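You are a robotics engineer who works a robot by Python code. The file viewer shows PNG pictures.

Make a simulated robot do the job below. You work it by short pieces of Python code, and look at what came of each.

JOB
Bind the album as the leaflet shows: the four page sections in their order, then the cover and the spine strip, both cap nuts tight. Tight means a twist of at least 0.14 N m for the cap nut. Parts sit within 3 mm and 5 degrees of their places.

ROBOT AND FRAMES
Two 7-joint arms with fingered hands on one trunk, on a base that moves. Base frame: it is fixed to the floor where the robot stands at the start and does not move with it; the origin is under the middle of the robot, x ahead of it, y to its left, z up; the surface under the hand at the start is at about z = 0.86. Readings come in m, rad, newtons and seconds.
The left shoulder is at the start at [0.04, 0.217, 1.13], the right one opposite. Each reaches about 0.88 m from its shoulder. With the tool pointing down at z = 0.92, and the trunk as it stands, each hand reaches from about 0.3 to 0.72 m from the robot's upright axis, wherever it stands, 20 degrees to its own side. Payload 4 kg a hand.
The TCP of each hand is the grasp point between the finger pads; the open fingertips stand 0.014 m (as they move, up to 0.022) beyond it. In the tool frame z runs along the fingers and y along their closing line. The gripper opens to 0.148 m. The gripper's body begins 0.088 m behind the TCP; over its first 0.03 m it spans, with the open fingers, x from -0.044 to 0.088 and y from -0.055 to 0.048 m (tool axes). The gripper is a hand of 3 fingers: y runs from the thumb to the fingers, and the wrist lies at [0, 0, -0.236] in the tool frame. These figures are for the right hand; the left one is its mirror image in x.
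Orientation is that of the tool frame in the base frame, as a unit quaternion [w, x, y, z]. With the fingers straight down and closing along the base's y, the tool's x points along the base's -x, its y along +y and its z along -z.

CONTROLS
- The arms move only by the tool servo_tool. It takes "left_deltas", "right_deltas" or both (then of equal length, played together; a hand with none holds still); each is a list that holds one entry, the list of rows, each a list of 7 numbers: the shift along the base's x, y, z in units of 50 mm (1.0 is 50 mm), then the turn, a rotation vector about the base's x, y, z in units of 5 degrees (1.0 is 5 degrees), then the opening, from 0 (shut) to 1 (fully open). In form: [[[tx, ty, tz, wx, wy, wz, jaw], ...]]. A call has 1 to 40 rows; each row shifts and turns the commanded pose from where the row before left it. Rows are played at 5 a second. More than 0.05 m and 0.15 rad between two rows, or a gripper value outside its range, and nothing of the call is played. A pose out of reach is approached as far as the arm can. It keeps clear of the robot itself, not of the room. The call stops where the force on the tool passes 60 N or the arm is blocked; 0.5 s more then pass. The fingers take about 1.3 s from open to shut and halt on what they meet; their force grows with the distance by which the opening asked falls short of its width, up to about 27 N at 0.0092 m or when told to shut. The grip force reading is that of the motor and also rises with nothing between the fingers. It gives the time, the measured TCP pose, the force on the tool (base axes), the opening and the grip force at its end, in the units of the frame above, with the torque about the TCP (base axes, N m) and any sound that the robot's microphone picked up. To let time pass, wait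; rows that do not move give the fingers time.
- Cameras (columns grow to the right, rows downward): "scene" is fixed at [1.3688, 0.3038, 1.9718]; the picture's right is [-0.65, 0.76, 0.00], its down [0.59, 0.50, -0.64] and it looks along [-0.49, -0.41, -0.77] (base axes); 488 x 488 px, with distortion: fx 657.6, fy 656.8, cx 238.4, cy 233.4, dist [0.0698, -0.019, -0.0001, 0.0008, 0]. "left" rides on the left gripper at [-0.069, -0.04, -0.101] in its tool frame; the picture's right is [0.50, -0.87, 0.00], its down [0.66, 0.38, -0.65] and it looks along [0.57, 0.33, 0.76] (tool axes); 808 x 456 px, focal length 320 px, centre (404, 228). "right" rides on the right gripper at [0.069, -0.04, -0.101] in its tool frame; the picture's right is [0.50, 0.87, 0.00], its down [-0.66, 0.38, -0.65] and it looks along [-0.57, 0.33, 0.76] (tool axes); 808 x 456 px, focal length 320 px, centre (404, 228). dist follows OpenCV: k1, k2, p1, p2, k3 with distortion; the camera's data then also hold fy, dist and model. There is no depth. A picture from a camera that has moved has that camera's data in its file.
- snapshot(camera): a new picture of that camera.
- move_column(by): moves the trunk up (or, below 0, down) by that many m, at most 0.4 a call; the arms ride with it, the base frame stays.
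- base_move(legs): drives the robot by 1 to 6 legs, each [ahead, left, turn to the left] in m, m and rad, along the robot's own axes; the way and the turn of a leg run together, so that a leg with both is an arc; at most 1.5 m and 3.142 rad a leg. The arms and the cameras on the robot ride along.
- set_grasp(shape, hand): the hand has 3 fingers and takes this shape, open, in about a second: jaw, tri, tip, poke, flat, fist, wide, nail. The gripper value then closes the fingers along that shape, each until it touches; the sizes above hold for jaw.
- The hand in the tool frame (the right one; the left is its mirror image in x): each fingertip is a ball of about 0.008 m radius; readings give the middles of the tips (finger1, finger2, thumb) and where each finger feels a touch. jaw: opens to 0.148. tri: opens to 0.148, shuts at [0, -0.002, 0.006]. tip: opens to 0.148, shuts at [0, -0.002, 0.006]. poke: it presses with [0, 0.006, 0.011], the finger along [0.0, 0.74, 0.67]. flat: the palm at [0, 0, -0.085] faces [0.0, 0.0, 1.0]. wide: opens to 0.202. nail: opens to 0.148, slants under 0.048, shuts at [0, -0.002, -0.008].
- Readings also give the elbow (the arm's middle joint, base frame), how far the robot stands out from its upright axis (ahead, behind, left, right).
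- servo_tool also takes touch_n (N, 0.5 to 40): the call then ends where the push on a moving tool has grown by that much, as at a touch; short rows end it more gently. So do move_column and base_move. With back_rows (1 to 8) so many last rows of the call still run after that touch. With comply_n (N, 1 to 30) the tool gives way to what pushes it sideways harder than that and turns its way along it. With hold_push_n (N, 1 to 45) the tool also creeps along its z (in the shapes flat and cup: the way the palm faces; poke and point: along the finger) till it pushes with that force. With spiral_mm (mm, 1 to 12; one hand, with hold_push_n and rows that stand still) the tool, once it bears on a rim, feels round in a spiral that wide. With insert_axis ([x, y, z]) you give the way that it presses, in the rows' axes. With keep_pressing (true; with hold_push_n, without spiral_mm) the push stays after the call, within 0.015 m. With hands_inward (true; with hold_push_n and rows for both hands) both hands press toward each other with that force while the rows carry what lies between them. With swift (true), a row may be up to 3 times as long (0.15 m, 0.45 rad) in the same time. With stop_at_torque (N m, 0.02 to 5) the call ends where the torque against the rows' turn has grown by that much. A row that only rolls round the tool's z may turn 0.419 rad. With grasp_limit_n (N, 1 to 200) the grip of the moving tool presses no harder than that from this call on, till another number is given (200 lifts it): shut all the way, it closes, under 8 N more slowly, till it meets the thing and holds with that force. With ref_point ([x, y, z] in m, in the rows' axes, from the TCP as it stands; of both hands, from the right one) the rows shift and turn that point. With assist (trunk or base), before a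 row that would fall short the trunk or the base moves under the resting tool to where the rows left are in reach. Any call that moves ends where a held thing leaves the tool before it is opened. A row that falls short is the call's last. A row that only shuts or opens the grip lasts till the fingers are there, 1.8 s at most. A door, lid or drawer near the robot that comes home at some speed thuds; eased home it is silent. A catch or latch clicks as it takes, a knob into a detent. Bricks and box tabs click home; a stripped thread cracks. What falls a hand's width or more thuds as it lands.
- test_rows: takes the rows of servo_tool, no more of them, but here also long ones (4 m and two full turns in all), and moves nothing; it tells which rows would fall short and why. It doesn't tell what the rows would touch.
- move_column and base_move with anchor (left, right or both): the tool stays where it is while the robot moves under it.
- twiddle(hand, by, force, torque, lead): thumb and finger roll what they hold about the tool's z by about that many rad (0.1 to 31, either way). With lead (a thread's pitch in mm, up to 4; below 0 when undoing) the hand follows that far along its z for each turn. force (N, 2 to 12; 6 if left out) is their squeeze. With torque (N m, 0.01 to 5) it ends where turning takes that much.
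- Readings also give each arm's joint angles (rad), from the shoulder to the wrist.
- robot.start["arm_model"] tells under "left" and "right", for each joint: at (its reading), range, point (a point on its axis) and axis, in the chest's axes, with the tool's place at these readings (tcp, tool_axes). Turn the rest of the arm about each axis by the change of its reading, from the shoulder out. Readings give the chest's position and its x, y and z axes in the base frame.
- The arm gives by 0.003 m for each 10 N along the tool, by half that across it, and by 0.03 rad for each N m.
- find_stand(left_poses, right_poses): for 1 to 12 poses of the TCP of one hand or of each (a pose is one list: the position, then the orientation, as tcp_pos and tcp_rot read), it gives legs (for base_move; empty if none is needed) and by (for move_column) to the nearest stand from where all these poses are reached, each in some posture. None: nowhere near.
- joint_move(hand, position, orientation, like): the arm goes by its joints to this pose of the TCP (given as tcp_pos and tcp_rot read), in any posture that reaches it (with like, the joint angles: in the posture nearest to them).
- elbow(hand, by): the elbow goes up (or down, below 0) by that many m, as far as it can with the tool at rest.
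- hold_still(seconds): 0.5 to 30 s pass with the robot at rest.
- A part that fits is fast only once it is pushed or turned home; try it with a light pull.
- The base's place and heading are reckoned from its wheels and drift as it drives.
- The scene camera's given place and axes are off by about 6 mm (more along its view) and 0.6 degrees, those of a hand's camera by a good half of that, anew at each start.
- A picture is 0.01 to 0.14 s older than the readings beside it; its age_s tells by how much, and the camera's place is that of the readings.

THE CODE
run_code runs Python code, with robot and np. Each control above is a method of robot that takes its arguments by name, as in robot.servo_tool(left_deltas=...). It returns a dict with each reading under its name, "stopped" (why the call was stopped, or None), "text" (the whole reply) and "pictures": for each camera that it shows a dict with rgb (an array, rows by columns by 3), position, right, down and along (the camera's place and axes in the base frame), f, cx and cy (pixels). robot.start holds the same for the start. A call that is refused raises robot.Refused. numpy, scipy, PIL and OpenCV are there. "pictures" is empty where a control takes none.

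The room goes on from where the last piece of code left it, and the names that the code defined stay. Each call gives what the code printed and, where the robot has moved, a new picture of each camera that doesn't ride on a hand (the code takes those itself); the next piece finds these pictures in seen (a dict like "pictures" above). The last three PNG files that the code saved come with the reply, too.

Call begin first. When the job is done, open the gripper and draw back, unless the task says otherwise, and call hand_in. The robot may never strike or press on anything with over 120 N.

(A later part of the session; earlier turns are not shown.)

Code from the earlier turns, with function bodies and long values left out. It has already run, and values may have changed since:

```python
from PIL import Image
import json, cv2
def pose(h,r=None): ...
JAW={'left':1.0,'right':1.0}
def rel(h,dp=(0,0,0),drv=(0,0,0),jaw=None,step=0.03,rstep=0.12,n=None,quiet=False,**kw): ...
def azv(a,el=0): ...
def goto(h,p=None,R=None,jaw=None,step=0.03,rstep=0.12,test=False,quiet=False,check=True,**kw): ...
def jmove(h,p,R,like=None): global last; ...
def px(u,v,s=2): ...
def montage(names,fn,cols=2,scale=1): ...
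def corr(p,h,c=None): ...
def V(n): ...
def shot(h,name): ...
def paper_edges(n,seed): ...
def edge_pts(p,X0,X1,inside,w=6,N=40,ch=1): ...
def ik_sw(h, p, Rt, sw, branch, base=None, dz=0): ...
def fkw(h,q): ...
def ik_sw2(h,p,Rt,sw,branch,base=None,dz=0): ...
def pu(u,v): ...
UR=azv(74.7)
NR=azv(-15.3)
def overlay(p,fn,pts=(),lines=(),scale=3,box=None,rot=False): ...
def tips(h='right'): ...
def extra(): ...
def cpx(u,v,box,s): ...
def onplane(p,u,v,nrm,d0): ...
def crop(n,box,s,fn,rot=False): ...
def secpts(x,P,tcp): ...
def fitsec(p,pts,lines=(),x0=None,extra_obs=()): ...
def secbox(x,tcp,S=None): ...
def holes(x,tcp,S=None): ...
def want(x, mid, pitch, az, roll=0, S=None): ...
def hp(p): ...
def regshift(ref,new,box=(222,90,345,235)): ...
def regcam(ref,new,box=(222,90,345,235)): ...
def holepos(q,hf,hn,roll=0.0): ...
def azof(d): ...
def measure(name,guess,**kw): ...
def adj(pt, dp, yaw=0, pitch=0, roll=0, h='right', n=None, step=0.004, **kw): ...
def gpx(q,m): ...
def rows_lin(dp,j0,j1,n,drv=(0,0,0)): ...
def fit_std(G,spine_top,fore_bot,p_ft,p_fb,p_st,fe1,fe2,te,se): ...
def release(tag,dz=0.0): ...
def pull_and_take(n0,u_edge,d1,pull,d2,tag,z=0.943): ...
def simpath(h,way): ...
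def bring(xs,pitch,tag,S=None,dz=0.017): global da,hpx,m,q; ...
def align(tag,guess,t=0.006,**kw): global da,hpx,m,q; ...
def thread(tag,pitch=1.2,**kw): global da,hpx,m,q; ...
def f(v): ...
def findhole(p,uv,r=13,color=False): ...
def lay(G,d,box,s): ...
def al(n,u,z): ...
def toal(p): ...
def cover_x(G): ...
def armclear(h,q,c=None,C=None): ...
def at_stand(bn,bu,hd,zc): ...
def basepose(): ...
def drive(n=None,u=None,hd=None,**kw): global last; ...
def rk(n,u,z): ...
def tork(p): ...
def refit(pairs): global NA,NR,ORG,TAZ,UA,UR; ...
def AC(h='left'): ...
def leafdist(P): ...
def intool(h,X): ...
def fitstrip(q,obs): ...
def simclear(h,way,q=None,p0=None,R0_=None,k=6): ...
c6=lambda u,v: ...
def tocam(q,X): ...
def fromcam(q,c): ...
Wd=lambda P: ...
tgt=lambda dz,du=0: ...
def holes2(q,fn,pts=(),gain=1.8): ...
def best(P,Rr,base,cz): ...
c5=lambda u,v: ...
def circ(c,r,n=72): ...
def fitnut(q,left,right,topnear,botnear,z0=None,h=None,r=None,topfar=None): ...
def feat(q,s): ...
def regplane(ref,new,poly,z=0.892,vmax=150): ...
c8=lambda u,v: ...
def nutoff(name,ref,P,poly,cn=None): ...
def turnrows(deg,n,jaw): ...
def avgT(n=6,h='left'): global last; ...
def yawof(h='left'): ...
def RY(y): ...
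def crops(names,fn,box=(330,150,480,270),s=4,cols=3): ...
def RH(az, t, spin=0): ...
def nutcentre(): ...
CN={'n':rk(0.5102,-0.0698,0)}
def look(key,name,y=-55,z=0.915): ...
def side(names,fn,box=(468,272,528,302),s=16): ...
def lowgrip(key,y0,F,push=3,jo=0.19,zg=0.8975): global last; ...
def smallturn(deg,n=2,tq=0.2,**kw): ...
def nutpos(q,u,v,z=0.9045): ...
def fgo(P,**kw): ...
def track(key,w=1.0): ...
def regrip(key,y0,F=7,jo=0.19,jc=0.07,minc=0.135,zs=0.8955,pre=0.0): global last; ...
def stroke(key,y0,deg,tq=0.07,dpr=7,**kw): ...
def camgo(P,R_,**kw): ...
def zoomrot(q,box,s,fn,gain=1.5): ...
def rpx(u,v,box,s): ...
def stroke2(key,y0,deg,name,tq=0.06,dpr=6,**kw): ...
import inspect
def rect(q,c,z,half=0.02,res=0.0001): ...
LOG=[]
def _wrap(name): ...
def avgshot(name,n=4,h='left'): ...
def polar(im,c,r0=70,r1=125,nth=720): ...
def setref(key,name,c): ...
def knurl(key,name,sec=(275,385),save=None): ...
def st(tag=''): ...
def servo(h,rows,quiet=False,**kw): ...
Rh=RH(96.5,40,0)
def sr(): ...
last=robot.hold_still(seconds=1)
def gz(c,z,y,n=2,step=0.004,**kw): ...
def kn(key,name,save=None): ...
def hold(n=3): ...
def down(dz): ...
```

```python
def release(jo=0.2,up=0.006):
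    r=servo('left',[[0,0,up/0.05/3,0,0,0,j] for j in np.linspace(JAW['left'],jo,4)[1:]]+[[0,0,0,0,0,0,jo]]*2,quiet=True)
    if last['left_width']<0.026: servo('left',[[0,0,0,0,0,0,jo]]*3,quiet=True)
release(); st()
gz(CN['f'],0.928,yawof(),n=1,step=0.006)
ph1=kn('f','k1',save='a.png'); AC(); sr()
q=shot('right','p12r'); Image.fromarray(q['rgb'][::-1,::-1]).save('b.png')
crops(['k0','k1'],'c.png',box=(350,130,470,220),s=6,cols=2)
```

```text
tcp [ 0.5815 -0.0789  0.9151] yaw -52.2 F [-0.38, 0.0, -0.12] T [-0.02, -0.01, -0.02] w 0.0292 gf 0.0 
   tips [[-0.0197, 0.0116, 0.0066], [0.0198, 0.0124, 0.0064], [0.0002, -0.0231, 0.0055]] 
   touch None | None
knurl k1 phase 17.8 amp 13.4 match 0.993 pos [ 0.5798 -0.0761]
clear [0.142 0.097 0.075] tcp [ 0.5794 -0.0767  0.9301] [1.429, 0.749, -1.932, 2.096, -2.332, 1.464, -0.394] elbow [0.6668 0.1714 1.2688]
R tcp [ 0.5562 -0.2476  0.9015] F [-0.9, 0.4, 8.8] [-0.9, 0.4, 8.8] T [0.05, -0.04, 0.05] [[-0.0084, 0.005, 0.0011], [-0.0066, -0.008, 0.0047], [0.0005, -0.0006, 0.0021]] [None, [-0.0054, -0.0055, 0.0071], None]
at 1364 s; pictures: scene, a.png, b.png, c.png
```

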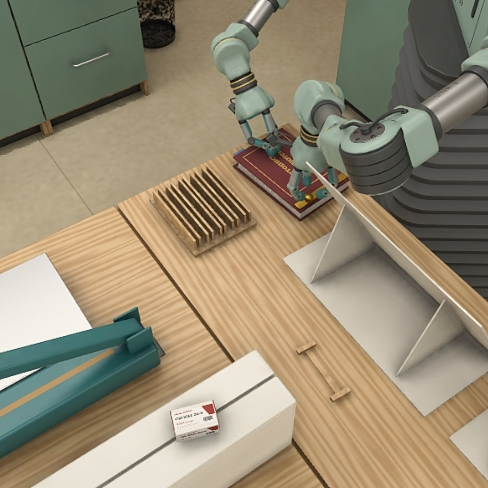

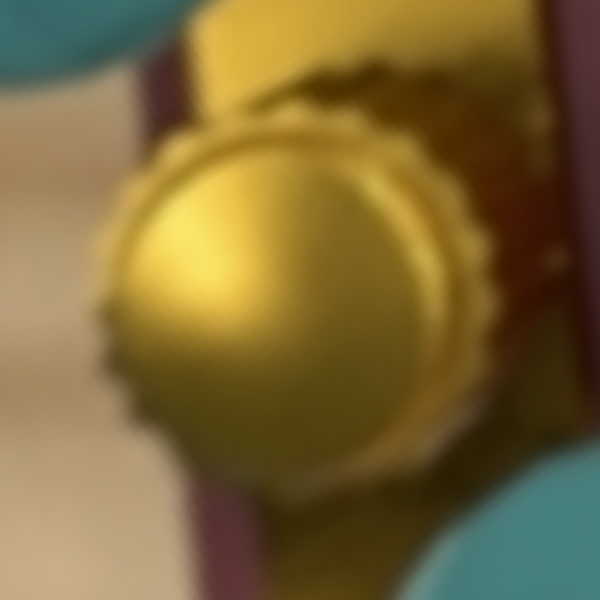

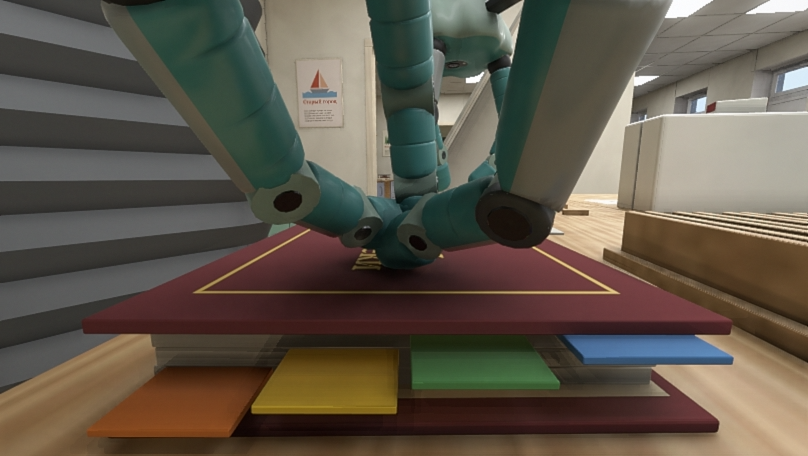

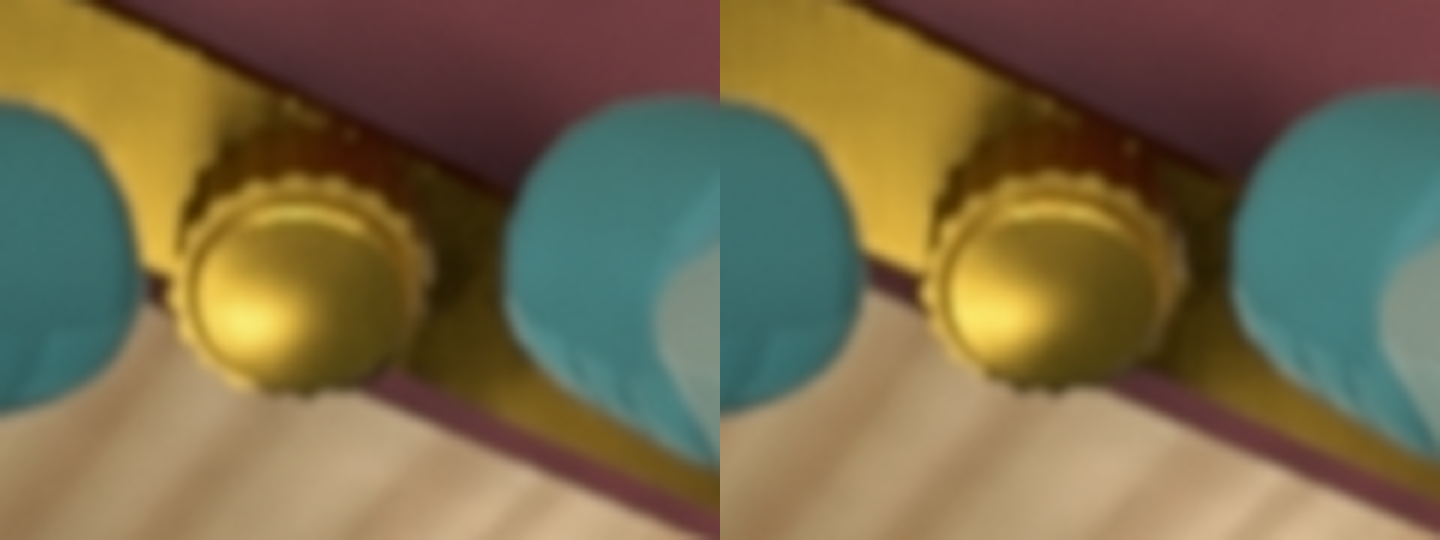

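```python
servo('right',[[0,0,0.1,0,0,0,0.0]]*2+[[0,0,0.15,0,0,0,0.0]]*2,quiet=True); sr()
goto('right',rk(0.558,-0.255,0.93),Rh,step=0.006,quiet=True)
servo('right',[[0,0,0,0,0,0,0.2]],quiet=True); sr()
assert pose('right')[0][2]>0.925
rel('right',(0,0,-0.025),step=0.002,touch_n=4,quiet=True); sr()
for k in range(8):
    servo('right',[[0,0,-0.002/0.05,0,0,0,0.2]]+[[0,0,0,0,0,0,0.2]]*3,quiet=True); sr()
    if last['right_mean force'][2]>12 or last['stopped']: break
q=shot('right','p13r'); Image.fromarray(q['rgb'][::-1,::-1]).save('b.png')
```

```text
R tcp [ 0.5567 -0.246   0.9238] F [-0.4, 0.1, -0.6] [-0.4, 0.1, -0.6] T [0.01, 0.0, 0.03] [[-0.0094, 0.0039, -0.0001], [-0.0059, -0.0088, 0.004], [0.0005, -0.0006, 0.0021]] None
R tcp [ 0.5577 -0.2554  0.9291] F [-0.04, 0.06, 0.12] [-0.9, 0.1, 0.5] T [0.0, 0.03, 0.01] [[0.0191, 0.0117, 0.0049], [-0.0189, 0.011, 0.0055], [0.0003, -0.0225, 0.0061]] None
  [stopped] stopped in row 11 (right hand): the force on the tool changed by as much as was asked; the commanded pose now lies on the row's line, as far along as the tool got
R tcp [ 0.5582 -0.2549  0.9149] F [0.5, -0.8, 2.9] [0.5, -0.8, 2.9] T [0.04, -0.03, -0.01] [[0.0191, 0.0117, 0.0049], [-0.0189, 0.011, 0.0055], [0.0005, -0.0223, 0.0056]] [None, None, [0.0055, -0.024, 0.0151]]
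R tcp [ 0.5576 -0.2551  0.9135] F [0.49, 0.05, 4.31] [-0.7, 0.7, 3.7] T [-0.03, -0.1, 0.0] [[0.0191, 0.0117, 0.0049], [-0.0189, 0.011, 0.0055], [-0.0002, -0.0215, 0.005]] [None, None, [0.0048, -0.0242, 0.0135]]
R tcp [ 0.558  -0.2555  0.9138] F [0.15, -0.67, 6.39] [-1.0, -1.0, 5.6] T [-0.07, -0.12, 0.02] [[0.0191, 0.0117, 0.0049], [-0.0189, 0.011, 0.0055], [0.0004, -0.0223, 0.0059]] [None, None, [0.0053, -0.0226, 0.0155]]
R tcp [ 0.56  -0.256  0.912] F [-0.21, -0.25, 10.27] [-1.0, 0.4, 11.3] T [-0.05, -0.18, 0.02] [[0.0196, 0.011, 0.0054], [-0.0189, 0.011, 0.0055], [0.0007, -0.0221, 0.0051]] [[0.0215, 0.0075, 0.0151], None, [0.0045, -0.0228, 0.0144]]
R tcp [ 0.5602 -0.256   0.9119] F [-1.38, -1.16, 14.72] [-1.4, -2.3, 16.3] T [-0.1, -0.09, -0.03] [[0.0192, 0.0108, 0.006], [-0.0189, 0.011, 0.0055], [0.0007, -0.0221, 0.0051]] [[0.0198, 0.0065, 0.0153], None, [0.0049, -0.0235, 0.0136]]
at 1375 s; pictures: scene, b.png
```

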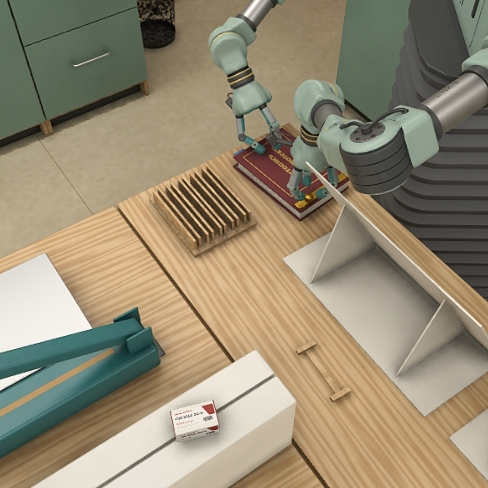

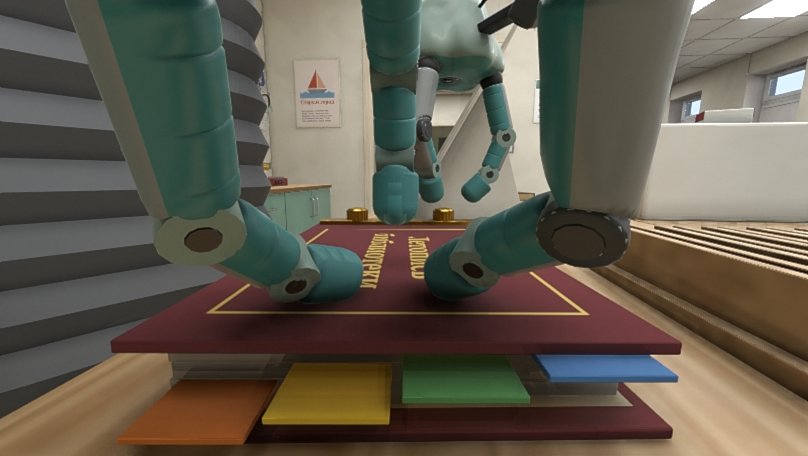

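```python
q=avgshot('s0',8,'right')
zoomrot(q,(330,190,480,240),10,'a.png',gain=1.3)
print(tork(np.array(q['position'])))
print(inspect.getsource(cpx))
for k in 'fn':
    for z in (0.892,0.895,0.9045):
        print(k,z,[807,455]-np.array(cpx(q,np.r_[(CN[k]-0.01*UR)[:2],z])))
```

```text
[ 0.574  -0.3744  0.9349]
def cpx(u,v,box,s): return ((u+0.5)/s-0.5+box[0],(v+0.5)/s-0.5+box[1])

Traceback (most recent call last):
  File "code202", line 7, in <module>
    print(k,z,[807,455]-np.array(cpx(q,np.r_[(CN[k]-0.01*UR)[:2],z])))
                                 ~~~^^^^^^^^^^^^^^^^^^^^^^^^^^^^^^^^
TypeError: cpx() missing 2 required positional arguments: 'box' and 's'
at 1375 s; pictures: a.png
```

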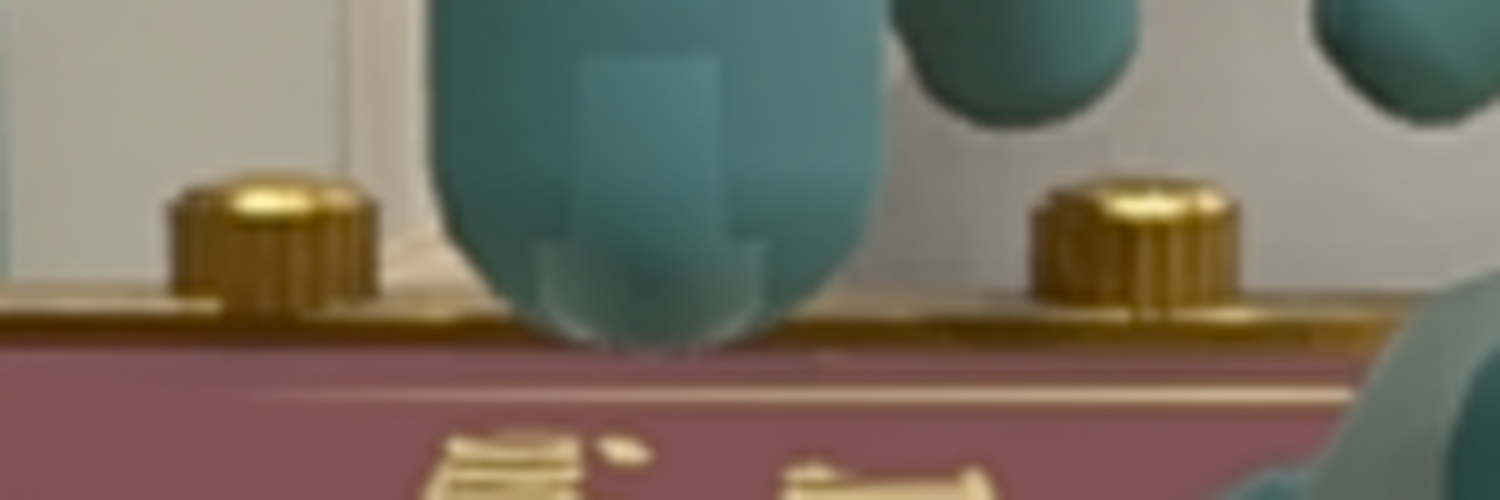

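```python
CN['f']=rk(0.5788,-0.0765,0)
servo('left',[[0,0,0,0,0,0,0.095]]+[[0,0,0,0,0,0,0.095]]*2,quiet=True,grasp_limit_n=25); st()
gz(CN['f'],0.920,-25,n=4,step=0.003); st()
rel('left',(0,0,-0.008),step=0.001,touch_n=3,quiet=True); st()
for k in range(5):
    down(0.0015); st()
    if last['left_mean force'][2]>13 or last['stopped']: break
sr()
q=avgshot('s1',4,'right'); zoomrot(q,(400,170,490,240),10,'a.png',gain=1.3)
shot('left','p14'); crops(['p14'],'b.png',box=(300,130,510,300),s=4,cols=1)
```

```text
tcp [ 0.5798 -0.0775  0.9289] yaw -25.1 F [-0.01, -0.03, -0.06] T [0.01, 0.01, -0.02] w 0.0152 gf 0.1 
   tips [[-0.0131, 0.007, 0.0065], [0.0134, 0.0088, 0.006], [0.0007, -0.0153, 0.0054]] 
   touch None | None
 tcp [ 0.5786 -0.0763  0.9218] yaw -24.9 F [0.6, -0.3, -0.8] T [-0.04, -0.01, -0.02] w 0.0151 gf 0.0 
   tips [[-0.0131, 0.007, 0.0065], [0.0134, 0.0088, 0.006], [0.0007, -0.0153, 0.0054]] 
   touch None | None
 tcp [ 0.5781 -0.077   0.9141] yaw -24.9 F [0.4, 0.4, 2.1] T [0.04, -0.04, 0.0] w 0.0153 gf 0.1 
   tips [[-0.0132, 0.0075, 0.0056], [0.0134, 0.0088, 0.006], [0.0007, -0.0153, 0.0054]] 
   touch [[-0.0079, 0.0061, 0.0101], [0.009, 0.0039, 0.0094], None] | None
 tcp [ 0.5782 -0.0767  0.9126] yaw -24.9 F [1.11, -0.06, 2.63] T [0.03, 0.0, 0.03] w 0.0146 gf 0.1 
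   tips [[-0.0141, 0.0077, 0.0056], [0.0134, 0.0088, 0.006], [0.0007, -0.0153, 0.0054]] 
   touch [[-0.0088, 0.0064, 0.0097], [0.0084, 0.0043, 0.0094], [-0.0008, -0.0091, 0.0091]] | None
 tcp [ 0.5786 -0.0761  0.9134] yaw -24.9 F [1.7, 0.12, 3.9] T [-0.01, -0.04, 0.0] w 0.014 gf 0.0 
   tips [[-0.0141, 0.0077, 0.0056], [0.0134, 0.0088, 0.006], [0.0007, -0.0153, 0.0054]] 
   touch [[-0.0088, 0.0064, 0.0077], [0.0094, 0.0049, 0.0073], [-0.0008, -0.0092, 0.0082]] | None
 tcp [ 0.5784 -0.0762  0.9105] yaw -24.9 F [1.42, 0.53, 4.69] T [0.01, 0.0, 0.0] w 0.0143 gf 0.1 
   tips [[-0.0127, 0.0079, 0.0059], [0.0135, 0.0083, 0.0056], [0.0003, -0.0159, 0.0077]] 
   touch None | None
 tcp [ 0.5782 -0.0757  0.9091] yaw -24.9 F [0.52, 0.01, 7.71] T [0.02, -0.13, -0.05] w 0.018 gf 11.6 
   tips [[-0.0133, 0.0083, 0.005], [0.0133, 0.009, 0.006], [0.0002, -0.0155, 0.0061]] 
   touch None | None
 tcp [ 0.5784 -0.0756  0.9089] yaw -24.9 F [0.39, -0.14, 8.34] T [-0.02, -0.08, -0.05] w 0.0181 gf 11.1 
   tips [[-0.0133, 0.0083, 0.005], [0.015, 0.0088, 0.0054], [0.0002, -0.0155, 0.0061]] 
   touch None | None
R tcp [ 0.5593 -0.2546  0.9127] F [-0.73, -0.89, 16.77] [-0.6, 0.2, 15.4] T [-0.08, -0.05, 0.02] [[0.0194, 0.0115, 0.0061], [-0.0189, 0.011, 0.0055], [-0.0008, -0.0224, 0.0048]] [[0.0213, 0.007, 0.0149], None, [0.0048, -0.0243, 0.0146]]
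at 1389 s; pictures: scene, a.png, b.png
```

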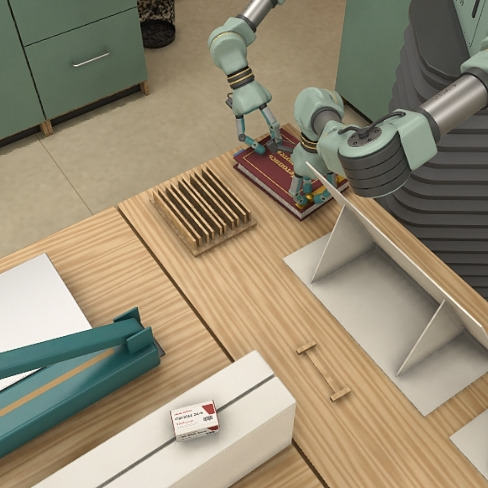

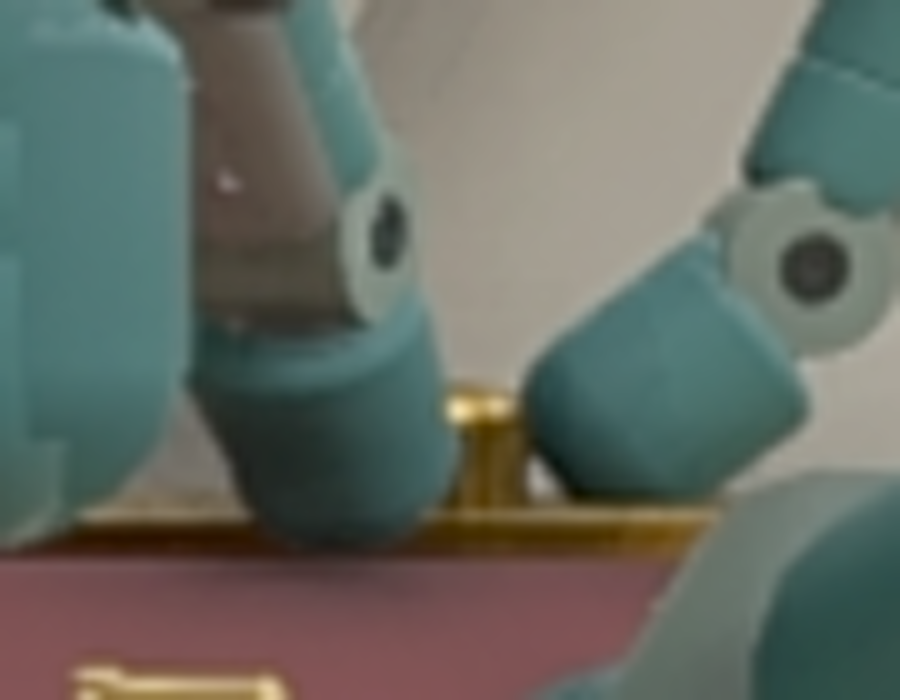

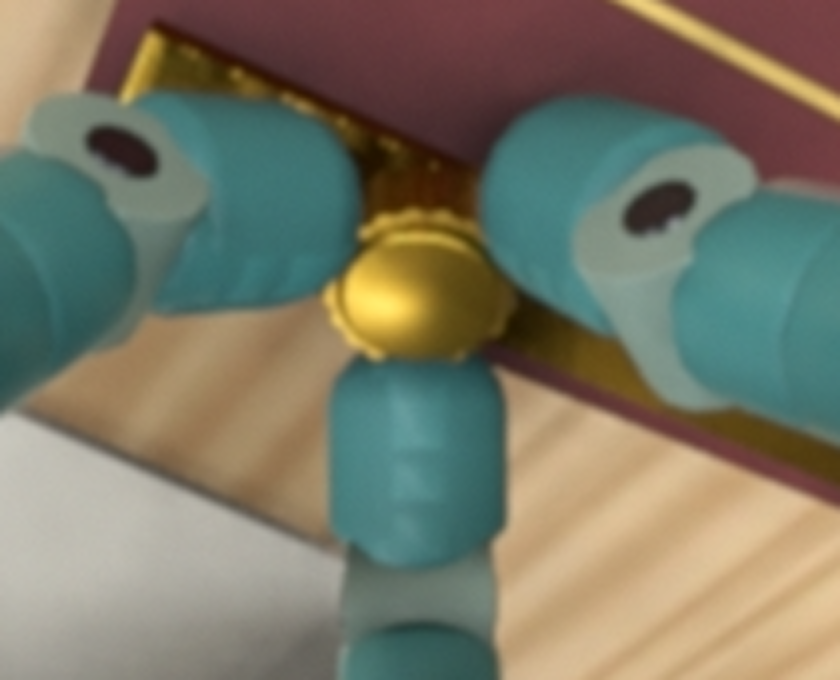

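```python
print([l for l in last['text'].split('\n') if l.startswith('left') or ':' not in l])
down(-0.0012); st()
T0=avgT(8); st()
names=['g0']; avgshot('g0',2)
for k in range(5):
    servo('left',turnrows(4,2,JAW['left']),stop_at_torque=0.2,quiet=True); st('turn'); stp=last['stopped']
    T=avgT(4); avgshot('g%d'%(k+1),2); names.append('g%d'%(k+1))
    if stp or T[2]-T0[2]>0.15: break
crops(names,'a.png',box=(365,165,445,235),s=6,cols=3); sr()
```

```text
['left_tcp_pos: [0.5424, -0.251, 0.9089]', 'left_tcp_rot: [0.003, 0.366, 0.931, 0.004]', 'left_force: [0.7, -0.4, 9.0]', 'left_mean force: [0.39, -0.14, 8.34]', 'left_wrist_torque: [-0.02, -0.08, -0.05]', 'left_width: 0.0181', 'left_finger_force: 11.1', 'left_shape: tip', 'left_fingertips: [[-0.0133, 0.0083, 0.005], [0.015, 0.0088, 0.0054], [0.0002, -0.0155, 0.0061]]', 'left_joint angles: [1.388, 0.731, -1.944, 2.061, -2.365, 1.445, -0.379]', 'left_elbow: [0.6977, -0.0472, 1.2563]', "left joints allow a turn about the tool's z of: [2.967, -3.84]"]
 tcp [ 0.5784 -0.0757  0.9089] yaw -24.8 F [1.76, 0.91, 6.54] T [-0.03, -0.1, -0.04] w 0.018 gf 11.2 
   tips [[-0.0133, 0.0083, 0.005], [0.015, 0.0088, 0.0054], [0.0002, -0.0155, 0.0061]] 
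   touch None | None
T [-0.015 -0.089 -0.006] +- [0.005 0.008 0.005] F [1.61 0.85 6.76]
 tcp [ 0.5782 -0.0758  0.9089] yaw -24.8 F [1.46, 0.52, 6.68] T [-0.04, -0.08, -0.02] w 0.018 gf 11.3 
   tips [[-0.0133, 0.0083, 0.005], [0.0147, 0.0084, 0.0064], [0.0002, -0.0155, 0.0061]] 
   touch None | None
turn tcp [ 0.5784 -0.0758  0.9088] yaw -28.7 F [0.6, 3.1, 7.3] T [-0.01, -0.07, 0.03] w 0.018 gf 11.3 
   tips [[-0.0127, 0.0076, 0.0042], [0.0148, 0.0077, 0.0063], [0.0002, -0.0155, 0.0061]] 
   touch None | None
T [-0.01  -0.08  -0.017] +- [0.006 0.008 0.006] F [0.15 1.95 6.57]
turn tcp [ 0.5787 -0.0758  0.9087] yaw -32.6 F [0.4, -1.0, 5.9] T [-0.04, -0.05, 0.06] w 0.018 gf 10.7 
   tips [[-0.0131, 0.0081, 0.0047], [0.0153, 0.0071, 0.0064], [0.0002, -0.0155, 0.0061]] 
   touch None | None
T [-0.042 -0.088  0.025] +- [0.005 0.005 0.008] F [1.65 0.15 6.55]
turn tcp [ 0.5786 -0.0761  0.9086] yaw -36.5 F [2.3, -0.1, 6.6] T [-0.01, -0.1, 0.08] w 0.0179 gf 11.2 
   tips [[-0.0124, 0.0092, 0.0041], [0.0153, 0.0071, 0.0064], [0.0002, -0.0155, 0.0061]] 
   touch None | None
T [-0.048 -0.07   0.05 ] +- [0.008 0.009 0.006] F [ 2.28 -0.35  6.48]
turn tcp [ 0.5793 -0.0767  0.91  ] yaw -40.7 F [0.4, -1.7, 6.3] T [-0.03, -0.05, 0.1] w 0.0179 gf 11.2 
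   tips [[-0.011, 0.0096, 0.0036], [0.0168, 0.0061, 0.0055], [0.0002, -0.0155, 0.0061]] 
   touch None | None
T [-0.058 -0.032  0.08 ] +- [0.008 0.016 0.011] F [-0.32 -1.12  5.98]
turn tcp [ 0.5795 -0.077   0.9099] yaw -44.3 F [2.6, -3.2, 5.0] T [-0.09, 0.0, 0.19] w 0.0178 gf 10.3 
   tips [[-0.0102, 0.0105, 0.0041], [0.0181, 0.0059, 0.0059], [0.0002, -0.0155, 0.0061]] 
   touch None | None
T [-0.11  -0.018  0.18 ] +- [0.009 0.007 0.009] F [ 2.   -3.05  5.68]
R tcp [ 0.5598 -0.2552  0.913 ] F [-0.87, 0.1, 16.75] [0.3, -0.3, 15.9] T [-0.1, -0.12, -0.05] [[0.02, 0.0123, 0.0067], [-0.0189, 0.011, 0.0055], [0.0001, -0.0219, 0.004]] [[0.0213, 0.0076, 0.0151], None, [0.0044, -0.0229, 0.0143]]
at 1409 s; pictures: scene, a.png
```

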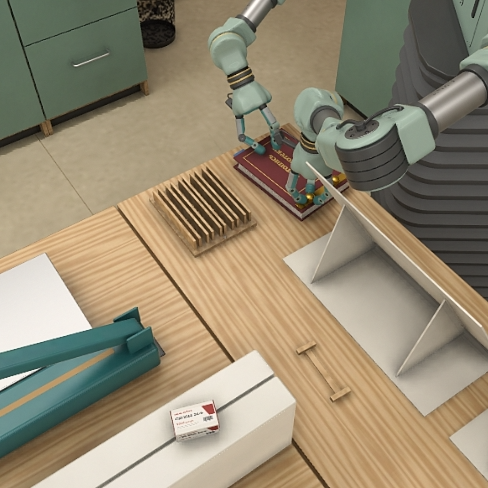

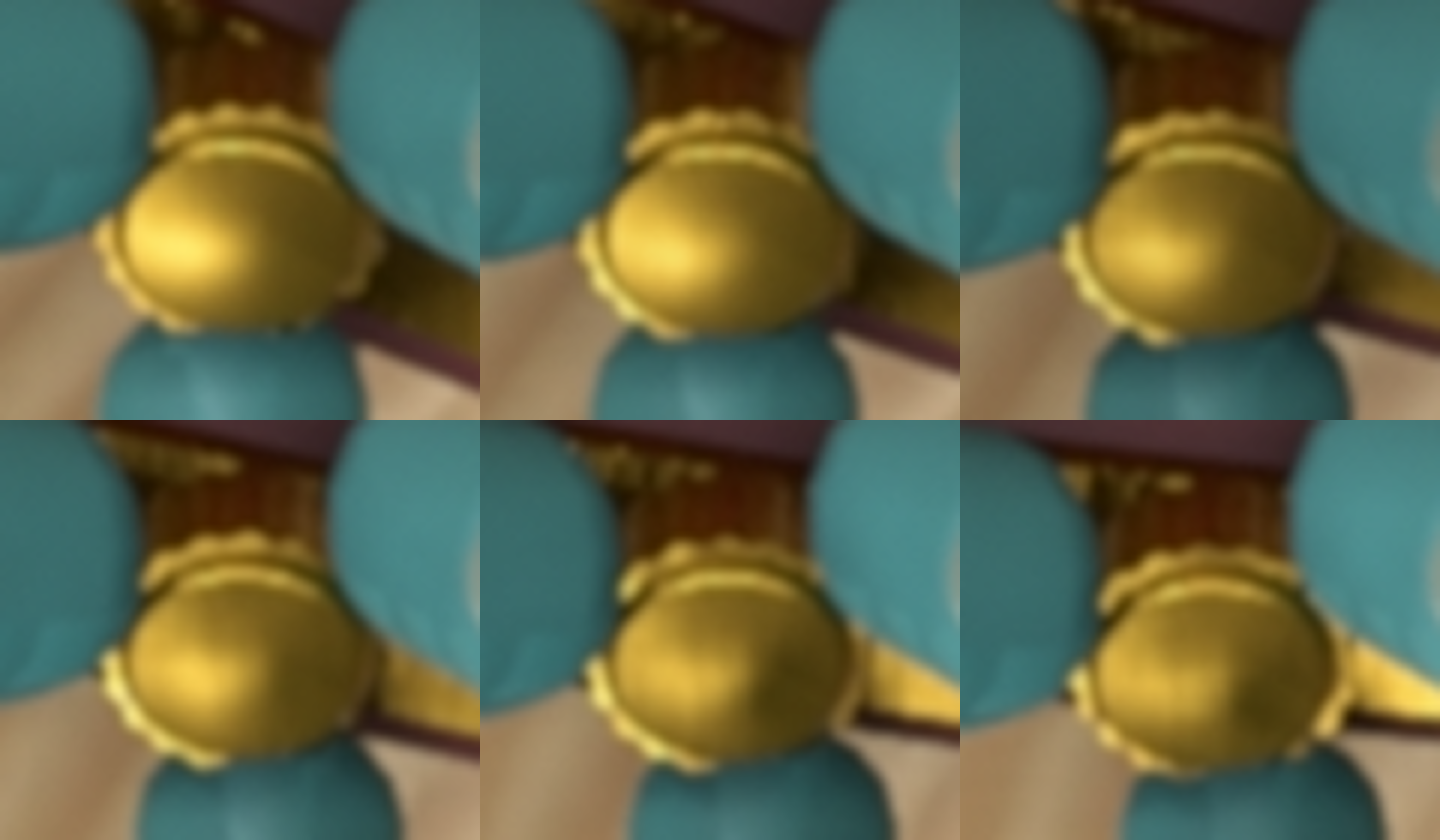

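```python
def ringfit(im,c0):
    # fit the dark groove/dome edge + teeth: search centre maximising harmonic-20 response on the visible arcs
    pass
ims=[];
for nme in names:
    q=V(nme); im=rect(q,CN['f'],0.9045,half=0.015,res=0.00006); ims.append(im)
Image.fromarray(np.vstack([np.hstack(ims[:3]),np.hstack(ims[3:6])])).save('a.png')
q=avgshot('s2',4,'right'); zoomrot(q,(400,170,490,240),10,'b.png',gain=1.3)
```

```text
at 1409 s; pictures: a.png, b.png
```

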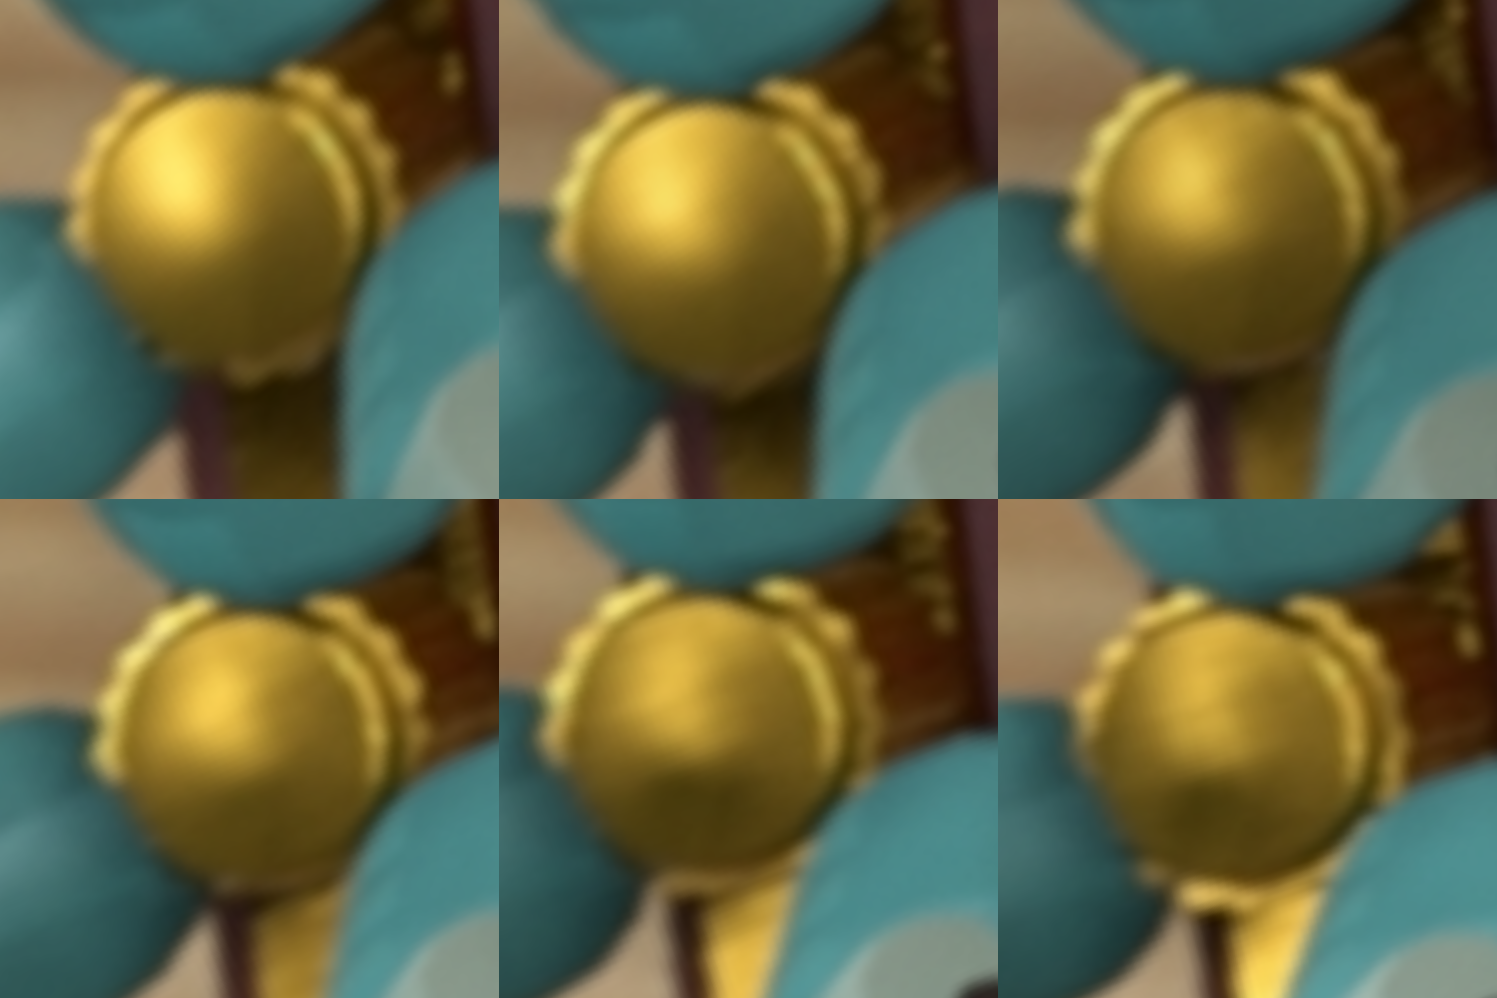

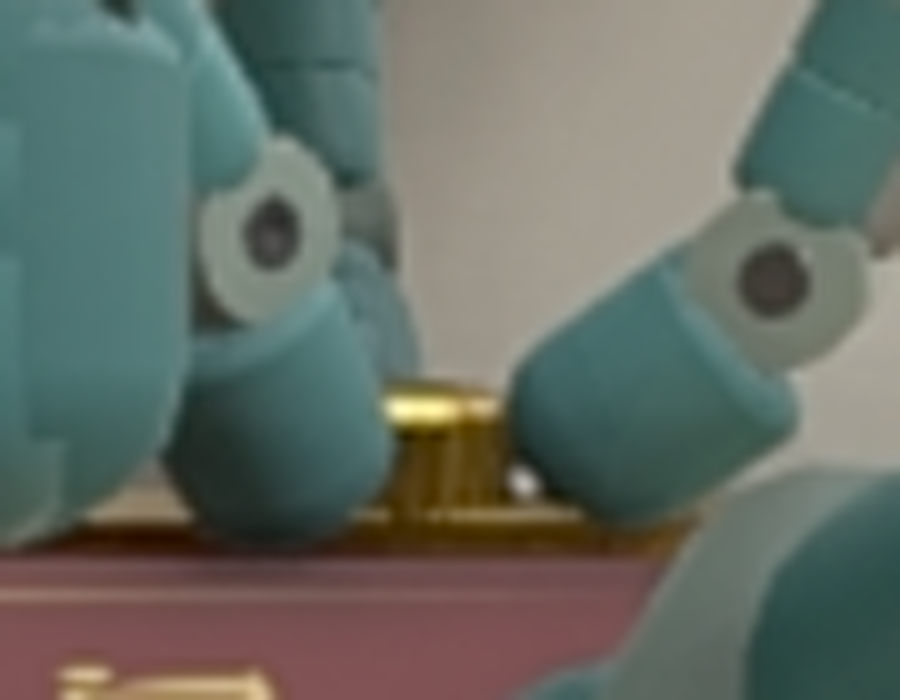

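```python
servo('left',[[0,0,0,0,0,8/5/3,JAW['left']]]*3,quiet=True); st('unwind')
release(jo=0.2,up=0.005); st()
gz(CN['f'],0.928,yawof(),n=1,step=0.006)
CF=CN['f'].copy()
ph2=kn('f','k2',save='a.png'); print(tork(CN['f'])); AC(); sr()
```

```text
unwind tcp [ 0.5791 -0.0766  0.91  ] yaw -36.7 F [2.1, 1.4, 6.5] T [0.02, -0.07, -0.02] w 0.0179 gf 11.5 
   tips [[-0.0117, 0.0104, 0.0042], [0.0167, 0.0067, 0.006], [0.0002, -0.0155, 0.0061]] 
   touch None | None
 tcp [ 0.5772 -0.0747  0.911 ] yaw -36.7 F [-0.18, 0.21, 0.28] T [0.0, 0.01, -0.02] w 0.0294 gf 0.0 
   tips [[-0.0185, 0.0118, 0.0067], [0.0195, 0.0119, 0.0062], [0.0007, -0.0231, 0.0065]] 
   touch None | None
knurl k2 phase 15.6 amp 13.8 match 0.990 pos [ 0.5795 -0.0746]
[ 0.5781 -0.0757  0.    ]
clear [0.14  0.096 0.075] tcp [ 0.5777 -0.0771  0.9282] [1.422, 0.745, -1.927, 2.094, -2.337, 1.473, -0.398] elbow [0.6697 0.167  1.2668]
R tcp [ 0.5596 -0.2553  0.913 ] F [0.8, 0.5, 16.6] [0.8, 0.5, 16.6] T [-0.02, 0.0, 0.04] [[0.0203, 0.01, 0.0062], [-0.0189, 0.011, 0.0055], [-0.0004, -0.0234, 0.0059]] [[0.021, 0.0077, 0.015], None, [0.004, -0.0232, 0.0147]]
at 1414 s; pictures: scene, a.png
```

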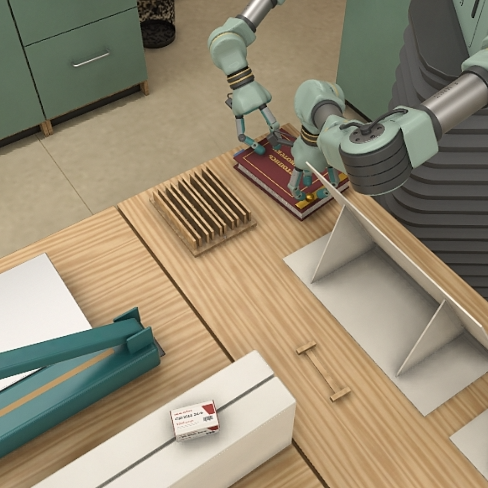

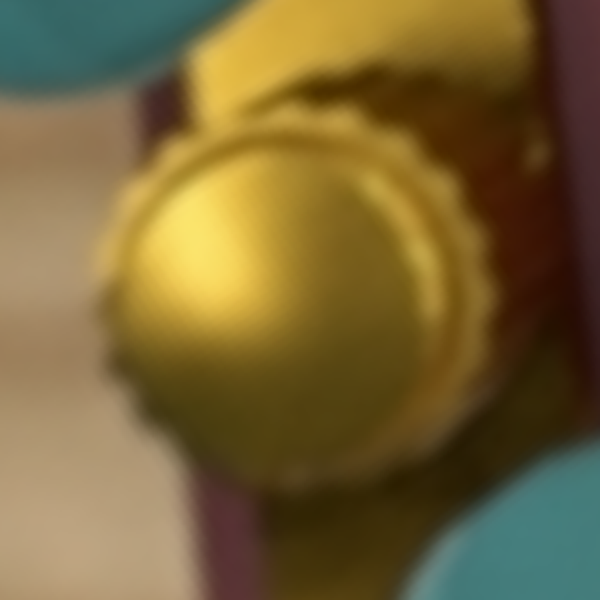

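```python
def tT(T): return np.round([np.dot(T,NR),np.dot(T,UR),T[2]],3)
def meanFT(n=4):
    global last
    T=[];F=[]
    for i in range(n):
        last=robot.hold_still(seconds=0.5); T.append(last['left_wrist_torque']); F.append(last['left_mean force'])
    return tT(np.mean(F,0)),tT(np.mean(T,0))
def line(tag,n=4):
    F,T=meanFT(n); tp=np.array(last['left_fingertips'])
    print('%s yaw %.1f z %.4f F(n,u,z) %s T %s gf %.1f w %.4f'%(tag,yawof(),pose('left')[0][2],np.round(F,1),T,last['left_finger_force'],last['left_width']),'tips r',np.round(np.hypot(tp[:,0],tp[:,1])*1e3,1),'ang',np.round(np.degrees(np.arctan2(tp[:,1],tp[:,0]))),'z',np.round(tp[:,2]*1e3,1),last.get('left_touch'))
    return F,T
def socket(c,y,jaw=0.095,lim=25):
    gz(c,0.924,y,n=1,step=0.004)
    if armclear('left',np.array(last['left_joint angles']))[0]<0.13: robot.elbow(hand='left',by=0.04); meanFT(1)
    servo('left',[[0,0,0,0,0,0,jaw]]*3,quiet=True,grasp_limit_n=lim)
    gz(c,0.920,y,n=4,step=0.003)
    rel('left',(0,0,0.9135-pose('left')[0][2]),step=0.0015,quiet=True)
    for k in range(8):
        down(0.0015); F=last['left_mean force']
        if last['left_finger_force']>4 or F[2]>9 or last['stopped']: break
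    return line('gripped')
CN['f']=rk(0.5784,-0.0758,0)
F,T=socket(CN['f'],-7)
for k in range(5):
    if F[2]<1.5: break
    down(-0.0012); F,T=line('raise',2)
avgshot('h0',2); q=avgshot('s3',3,'right'); zoomrot(q,(400,170,490,240),10,'b.png',gain=1.3)
crops(['h0'],'a.png',box=(300,130,510,300),s=4,cols=1)
```

```text
gripped yaw -7.4 z 0.9116 F(n,u,z) [-1.8  2.9 13. ] T [ 0.1    0.096 -0.012] gf 0.1 w 0.0158 tips r [16.3 17.9 15.6] ang [150.  28. -88.] z [6.1 6.7 5.8] None
raise yaw -7.4 z 0.9118 F(n,u,z) [-1.3  0.1  8.9] T [-0.043  0.117 -0.005] gf 0.2 w 0.0152 tips r [16.1 15.6 17. ] ang [152.  28. -91.] z [6.1 5.6 5.5] None
raise yaw -7.4 z 0.9108 F(n,u,z) [-1.1  0.   5.4] T [ 0.032 -0.    -0.035] gf 0.0 w 0.0149 tips r [15.8 15.9 16.3] ang [150.  28. -92.] z [5.9 5.5 6.1] None
raise yaw -7.4 z 0.9104 F(n,u,z) [-0.4  1.3  5.7] T [ 0.059  0.014 -0.025] gf 0.1 w 0.0149 tips r [15.8 17.1 14.5] ang [150.  33. -91.] z [5.9 6.7 6.5] None
raise yaw -7.4 z 0.9136 F(n,u,z) [-0.   1.8  5.8] T [ 0.09   0.014 -0.025] gf 0.0 w 0.0149 tips r [16.3 15.1 14.5] ang [153.  28. -91.] z [6.2 5.2 6.5] None
raise yaw -7.4 z 0.9140 F(n,u,z) [-0.   2.   7.1] T [ 0.09  -0.018  0.035] gf 0.0 w 0.0147 tips r [16.3 15.1 14.5] ang [153.  28. -91.] z [6.2 5.2 6.5] None
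at 1441 s; pictures: scene, b.png, a.png
```

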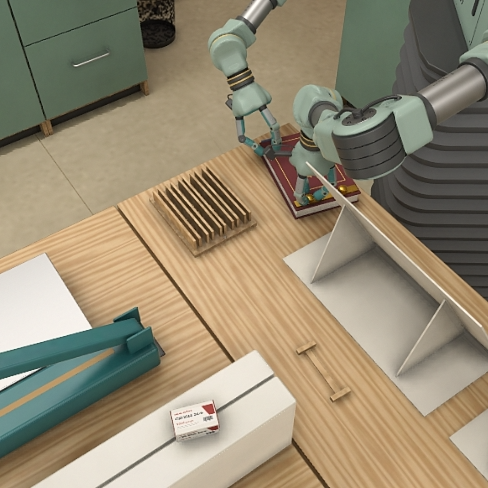

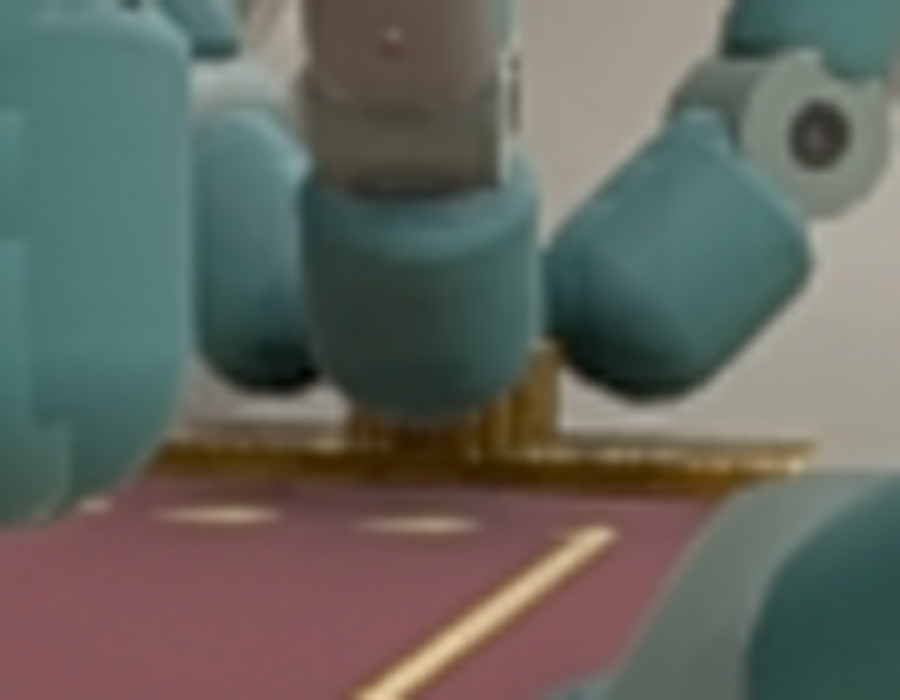

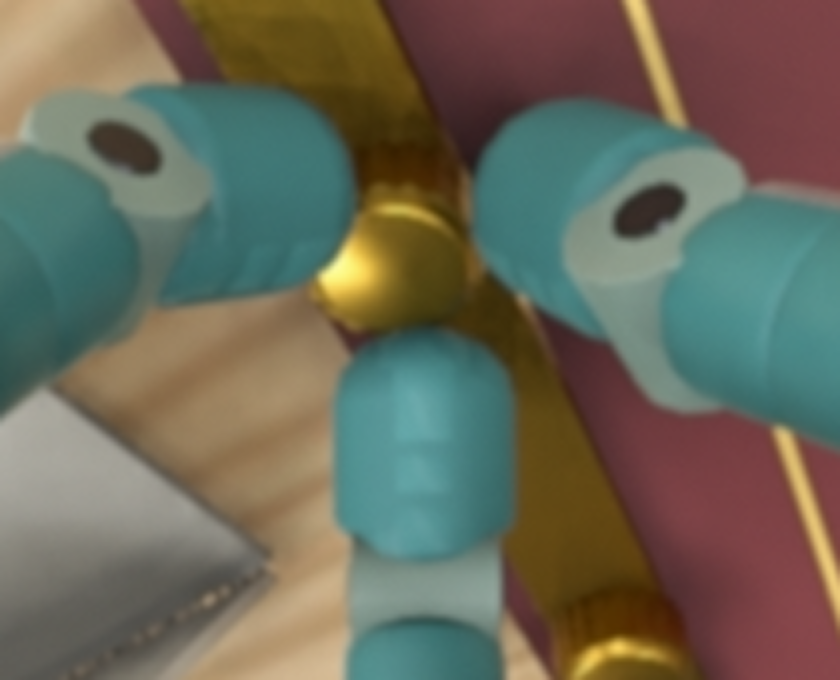

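```python
servo('left',[[0,0,0.1,0,0,0,0.12],[0,0,0.15,0,0,0,0.16],[0,0,0.2,0,0,0,0.2],[0,0,0.2,0,0,0,0.2]],quiet=True); st(); sr()
q=shot('right','p15r'); Image.fromarray(q['rgb'][::-1,::-1]).save('b.png')
q=shot('left','p15'); Image.fromarray(q['rgb']).save('a.png')
s=robot.snapshot(camera='scene')['pictures']['scene']
Image.fromarray(cv2.resize(s['rgb'][60:300,180:420],None,fx=4,fy=4,interpolation=cv2.INTER_CUBIC)).save('c.png')
print(LOG)
```

```text
tcp [ 0.5809 -0.0746  0.9445] yaw -7.4 F [-0.5, 0.2, -0.6] T [-0.03, 0.04, 0.0] w 0.0287 gf 0.1 
   tips [[-0.0203, 0.0114, 0.006], [0.0202, 0.0119, 0.0064], [-0.0006, -0.0231, 0.0066]] 
   touch None | None
R tcp [ 0.5583 -0.2549  0.9092] F [-0.5, -0.7, 9.7] [-0.5, -0.7, 9.7] T [0.0, 0.13, 0.02] [[0.0165, 0.0112, 0.005], [-0.0199, 0.0101, 0.0059], [0.0, -0.0226, 0.0062]] [[0.0174, 0.0072, 0.0128], None, None]
[]
at 1443 s; pictures: scene, b.png, a.png, c.png
```

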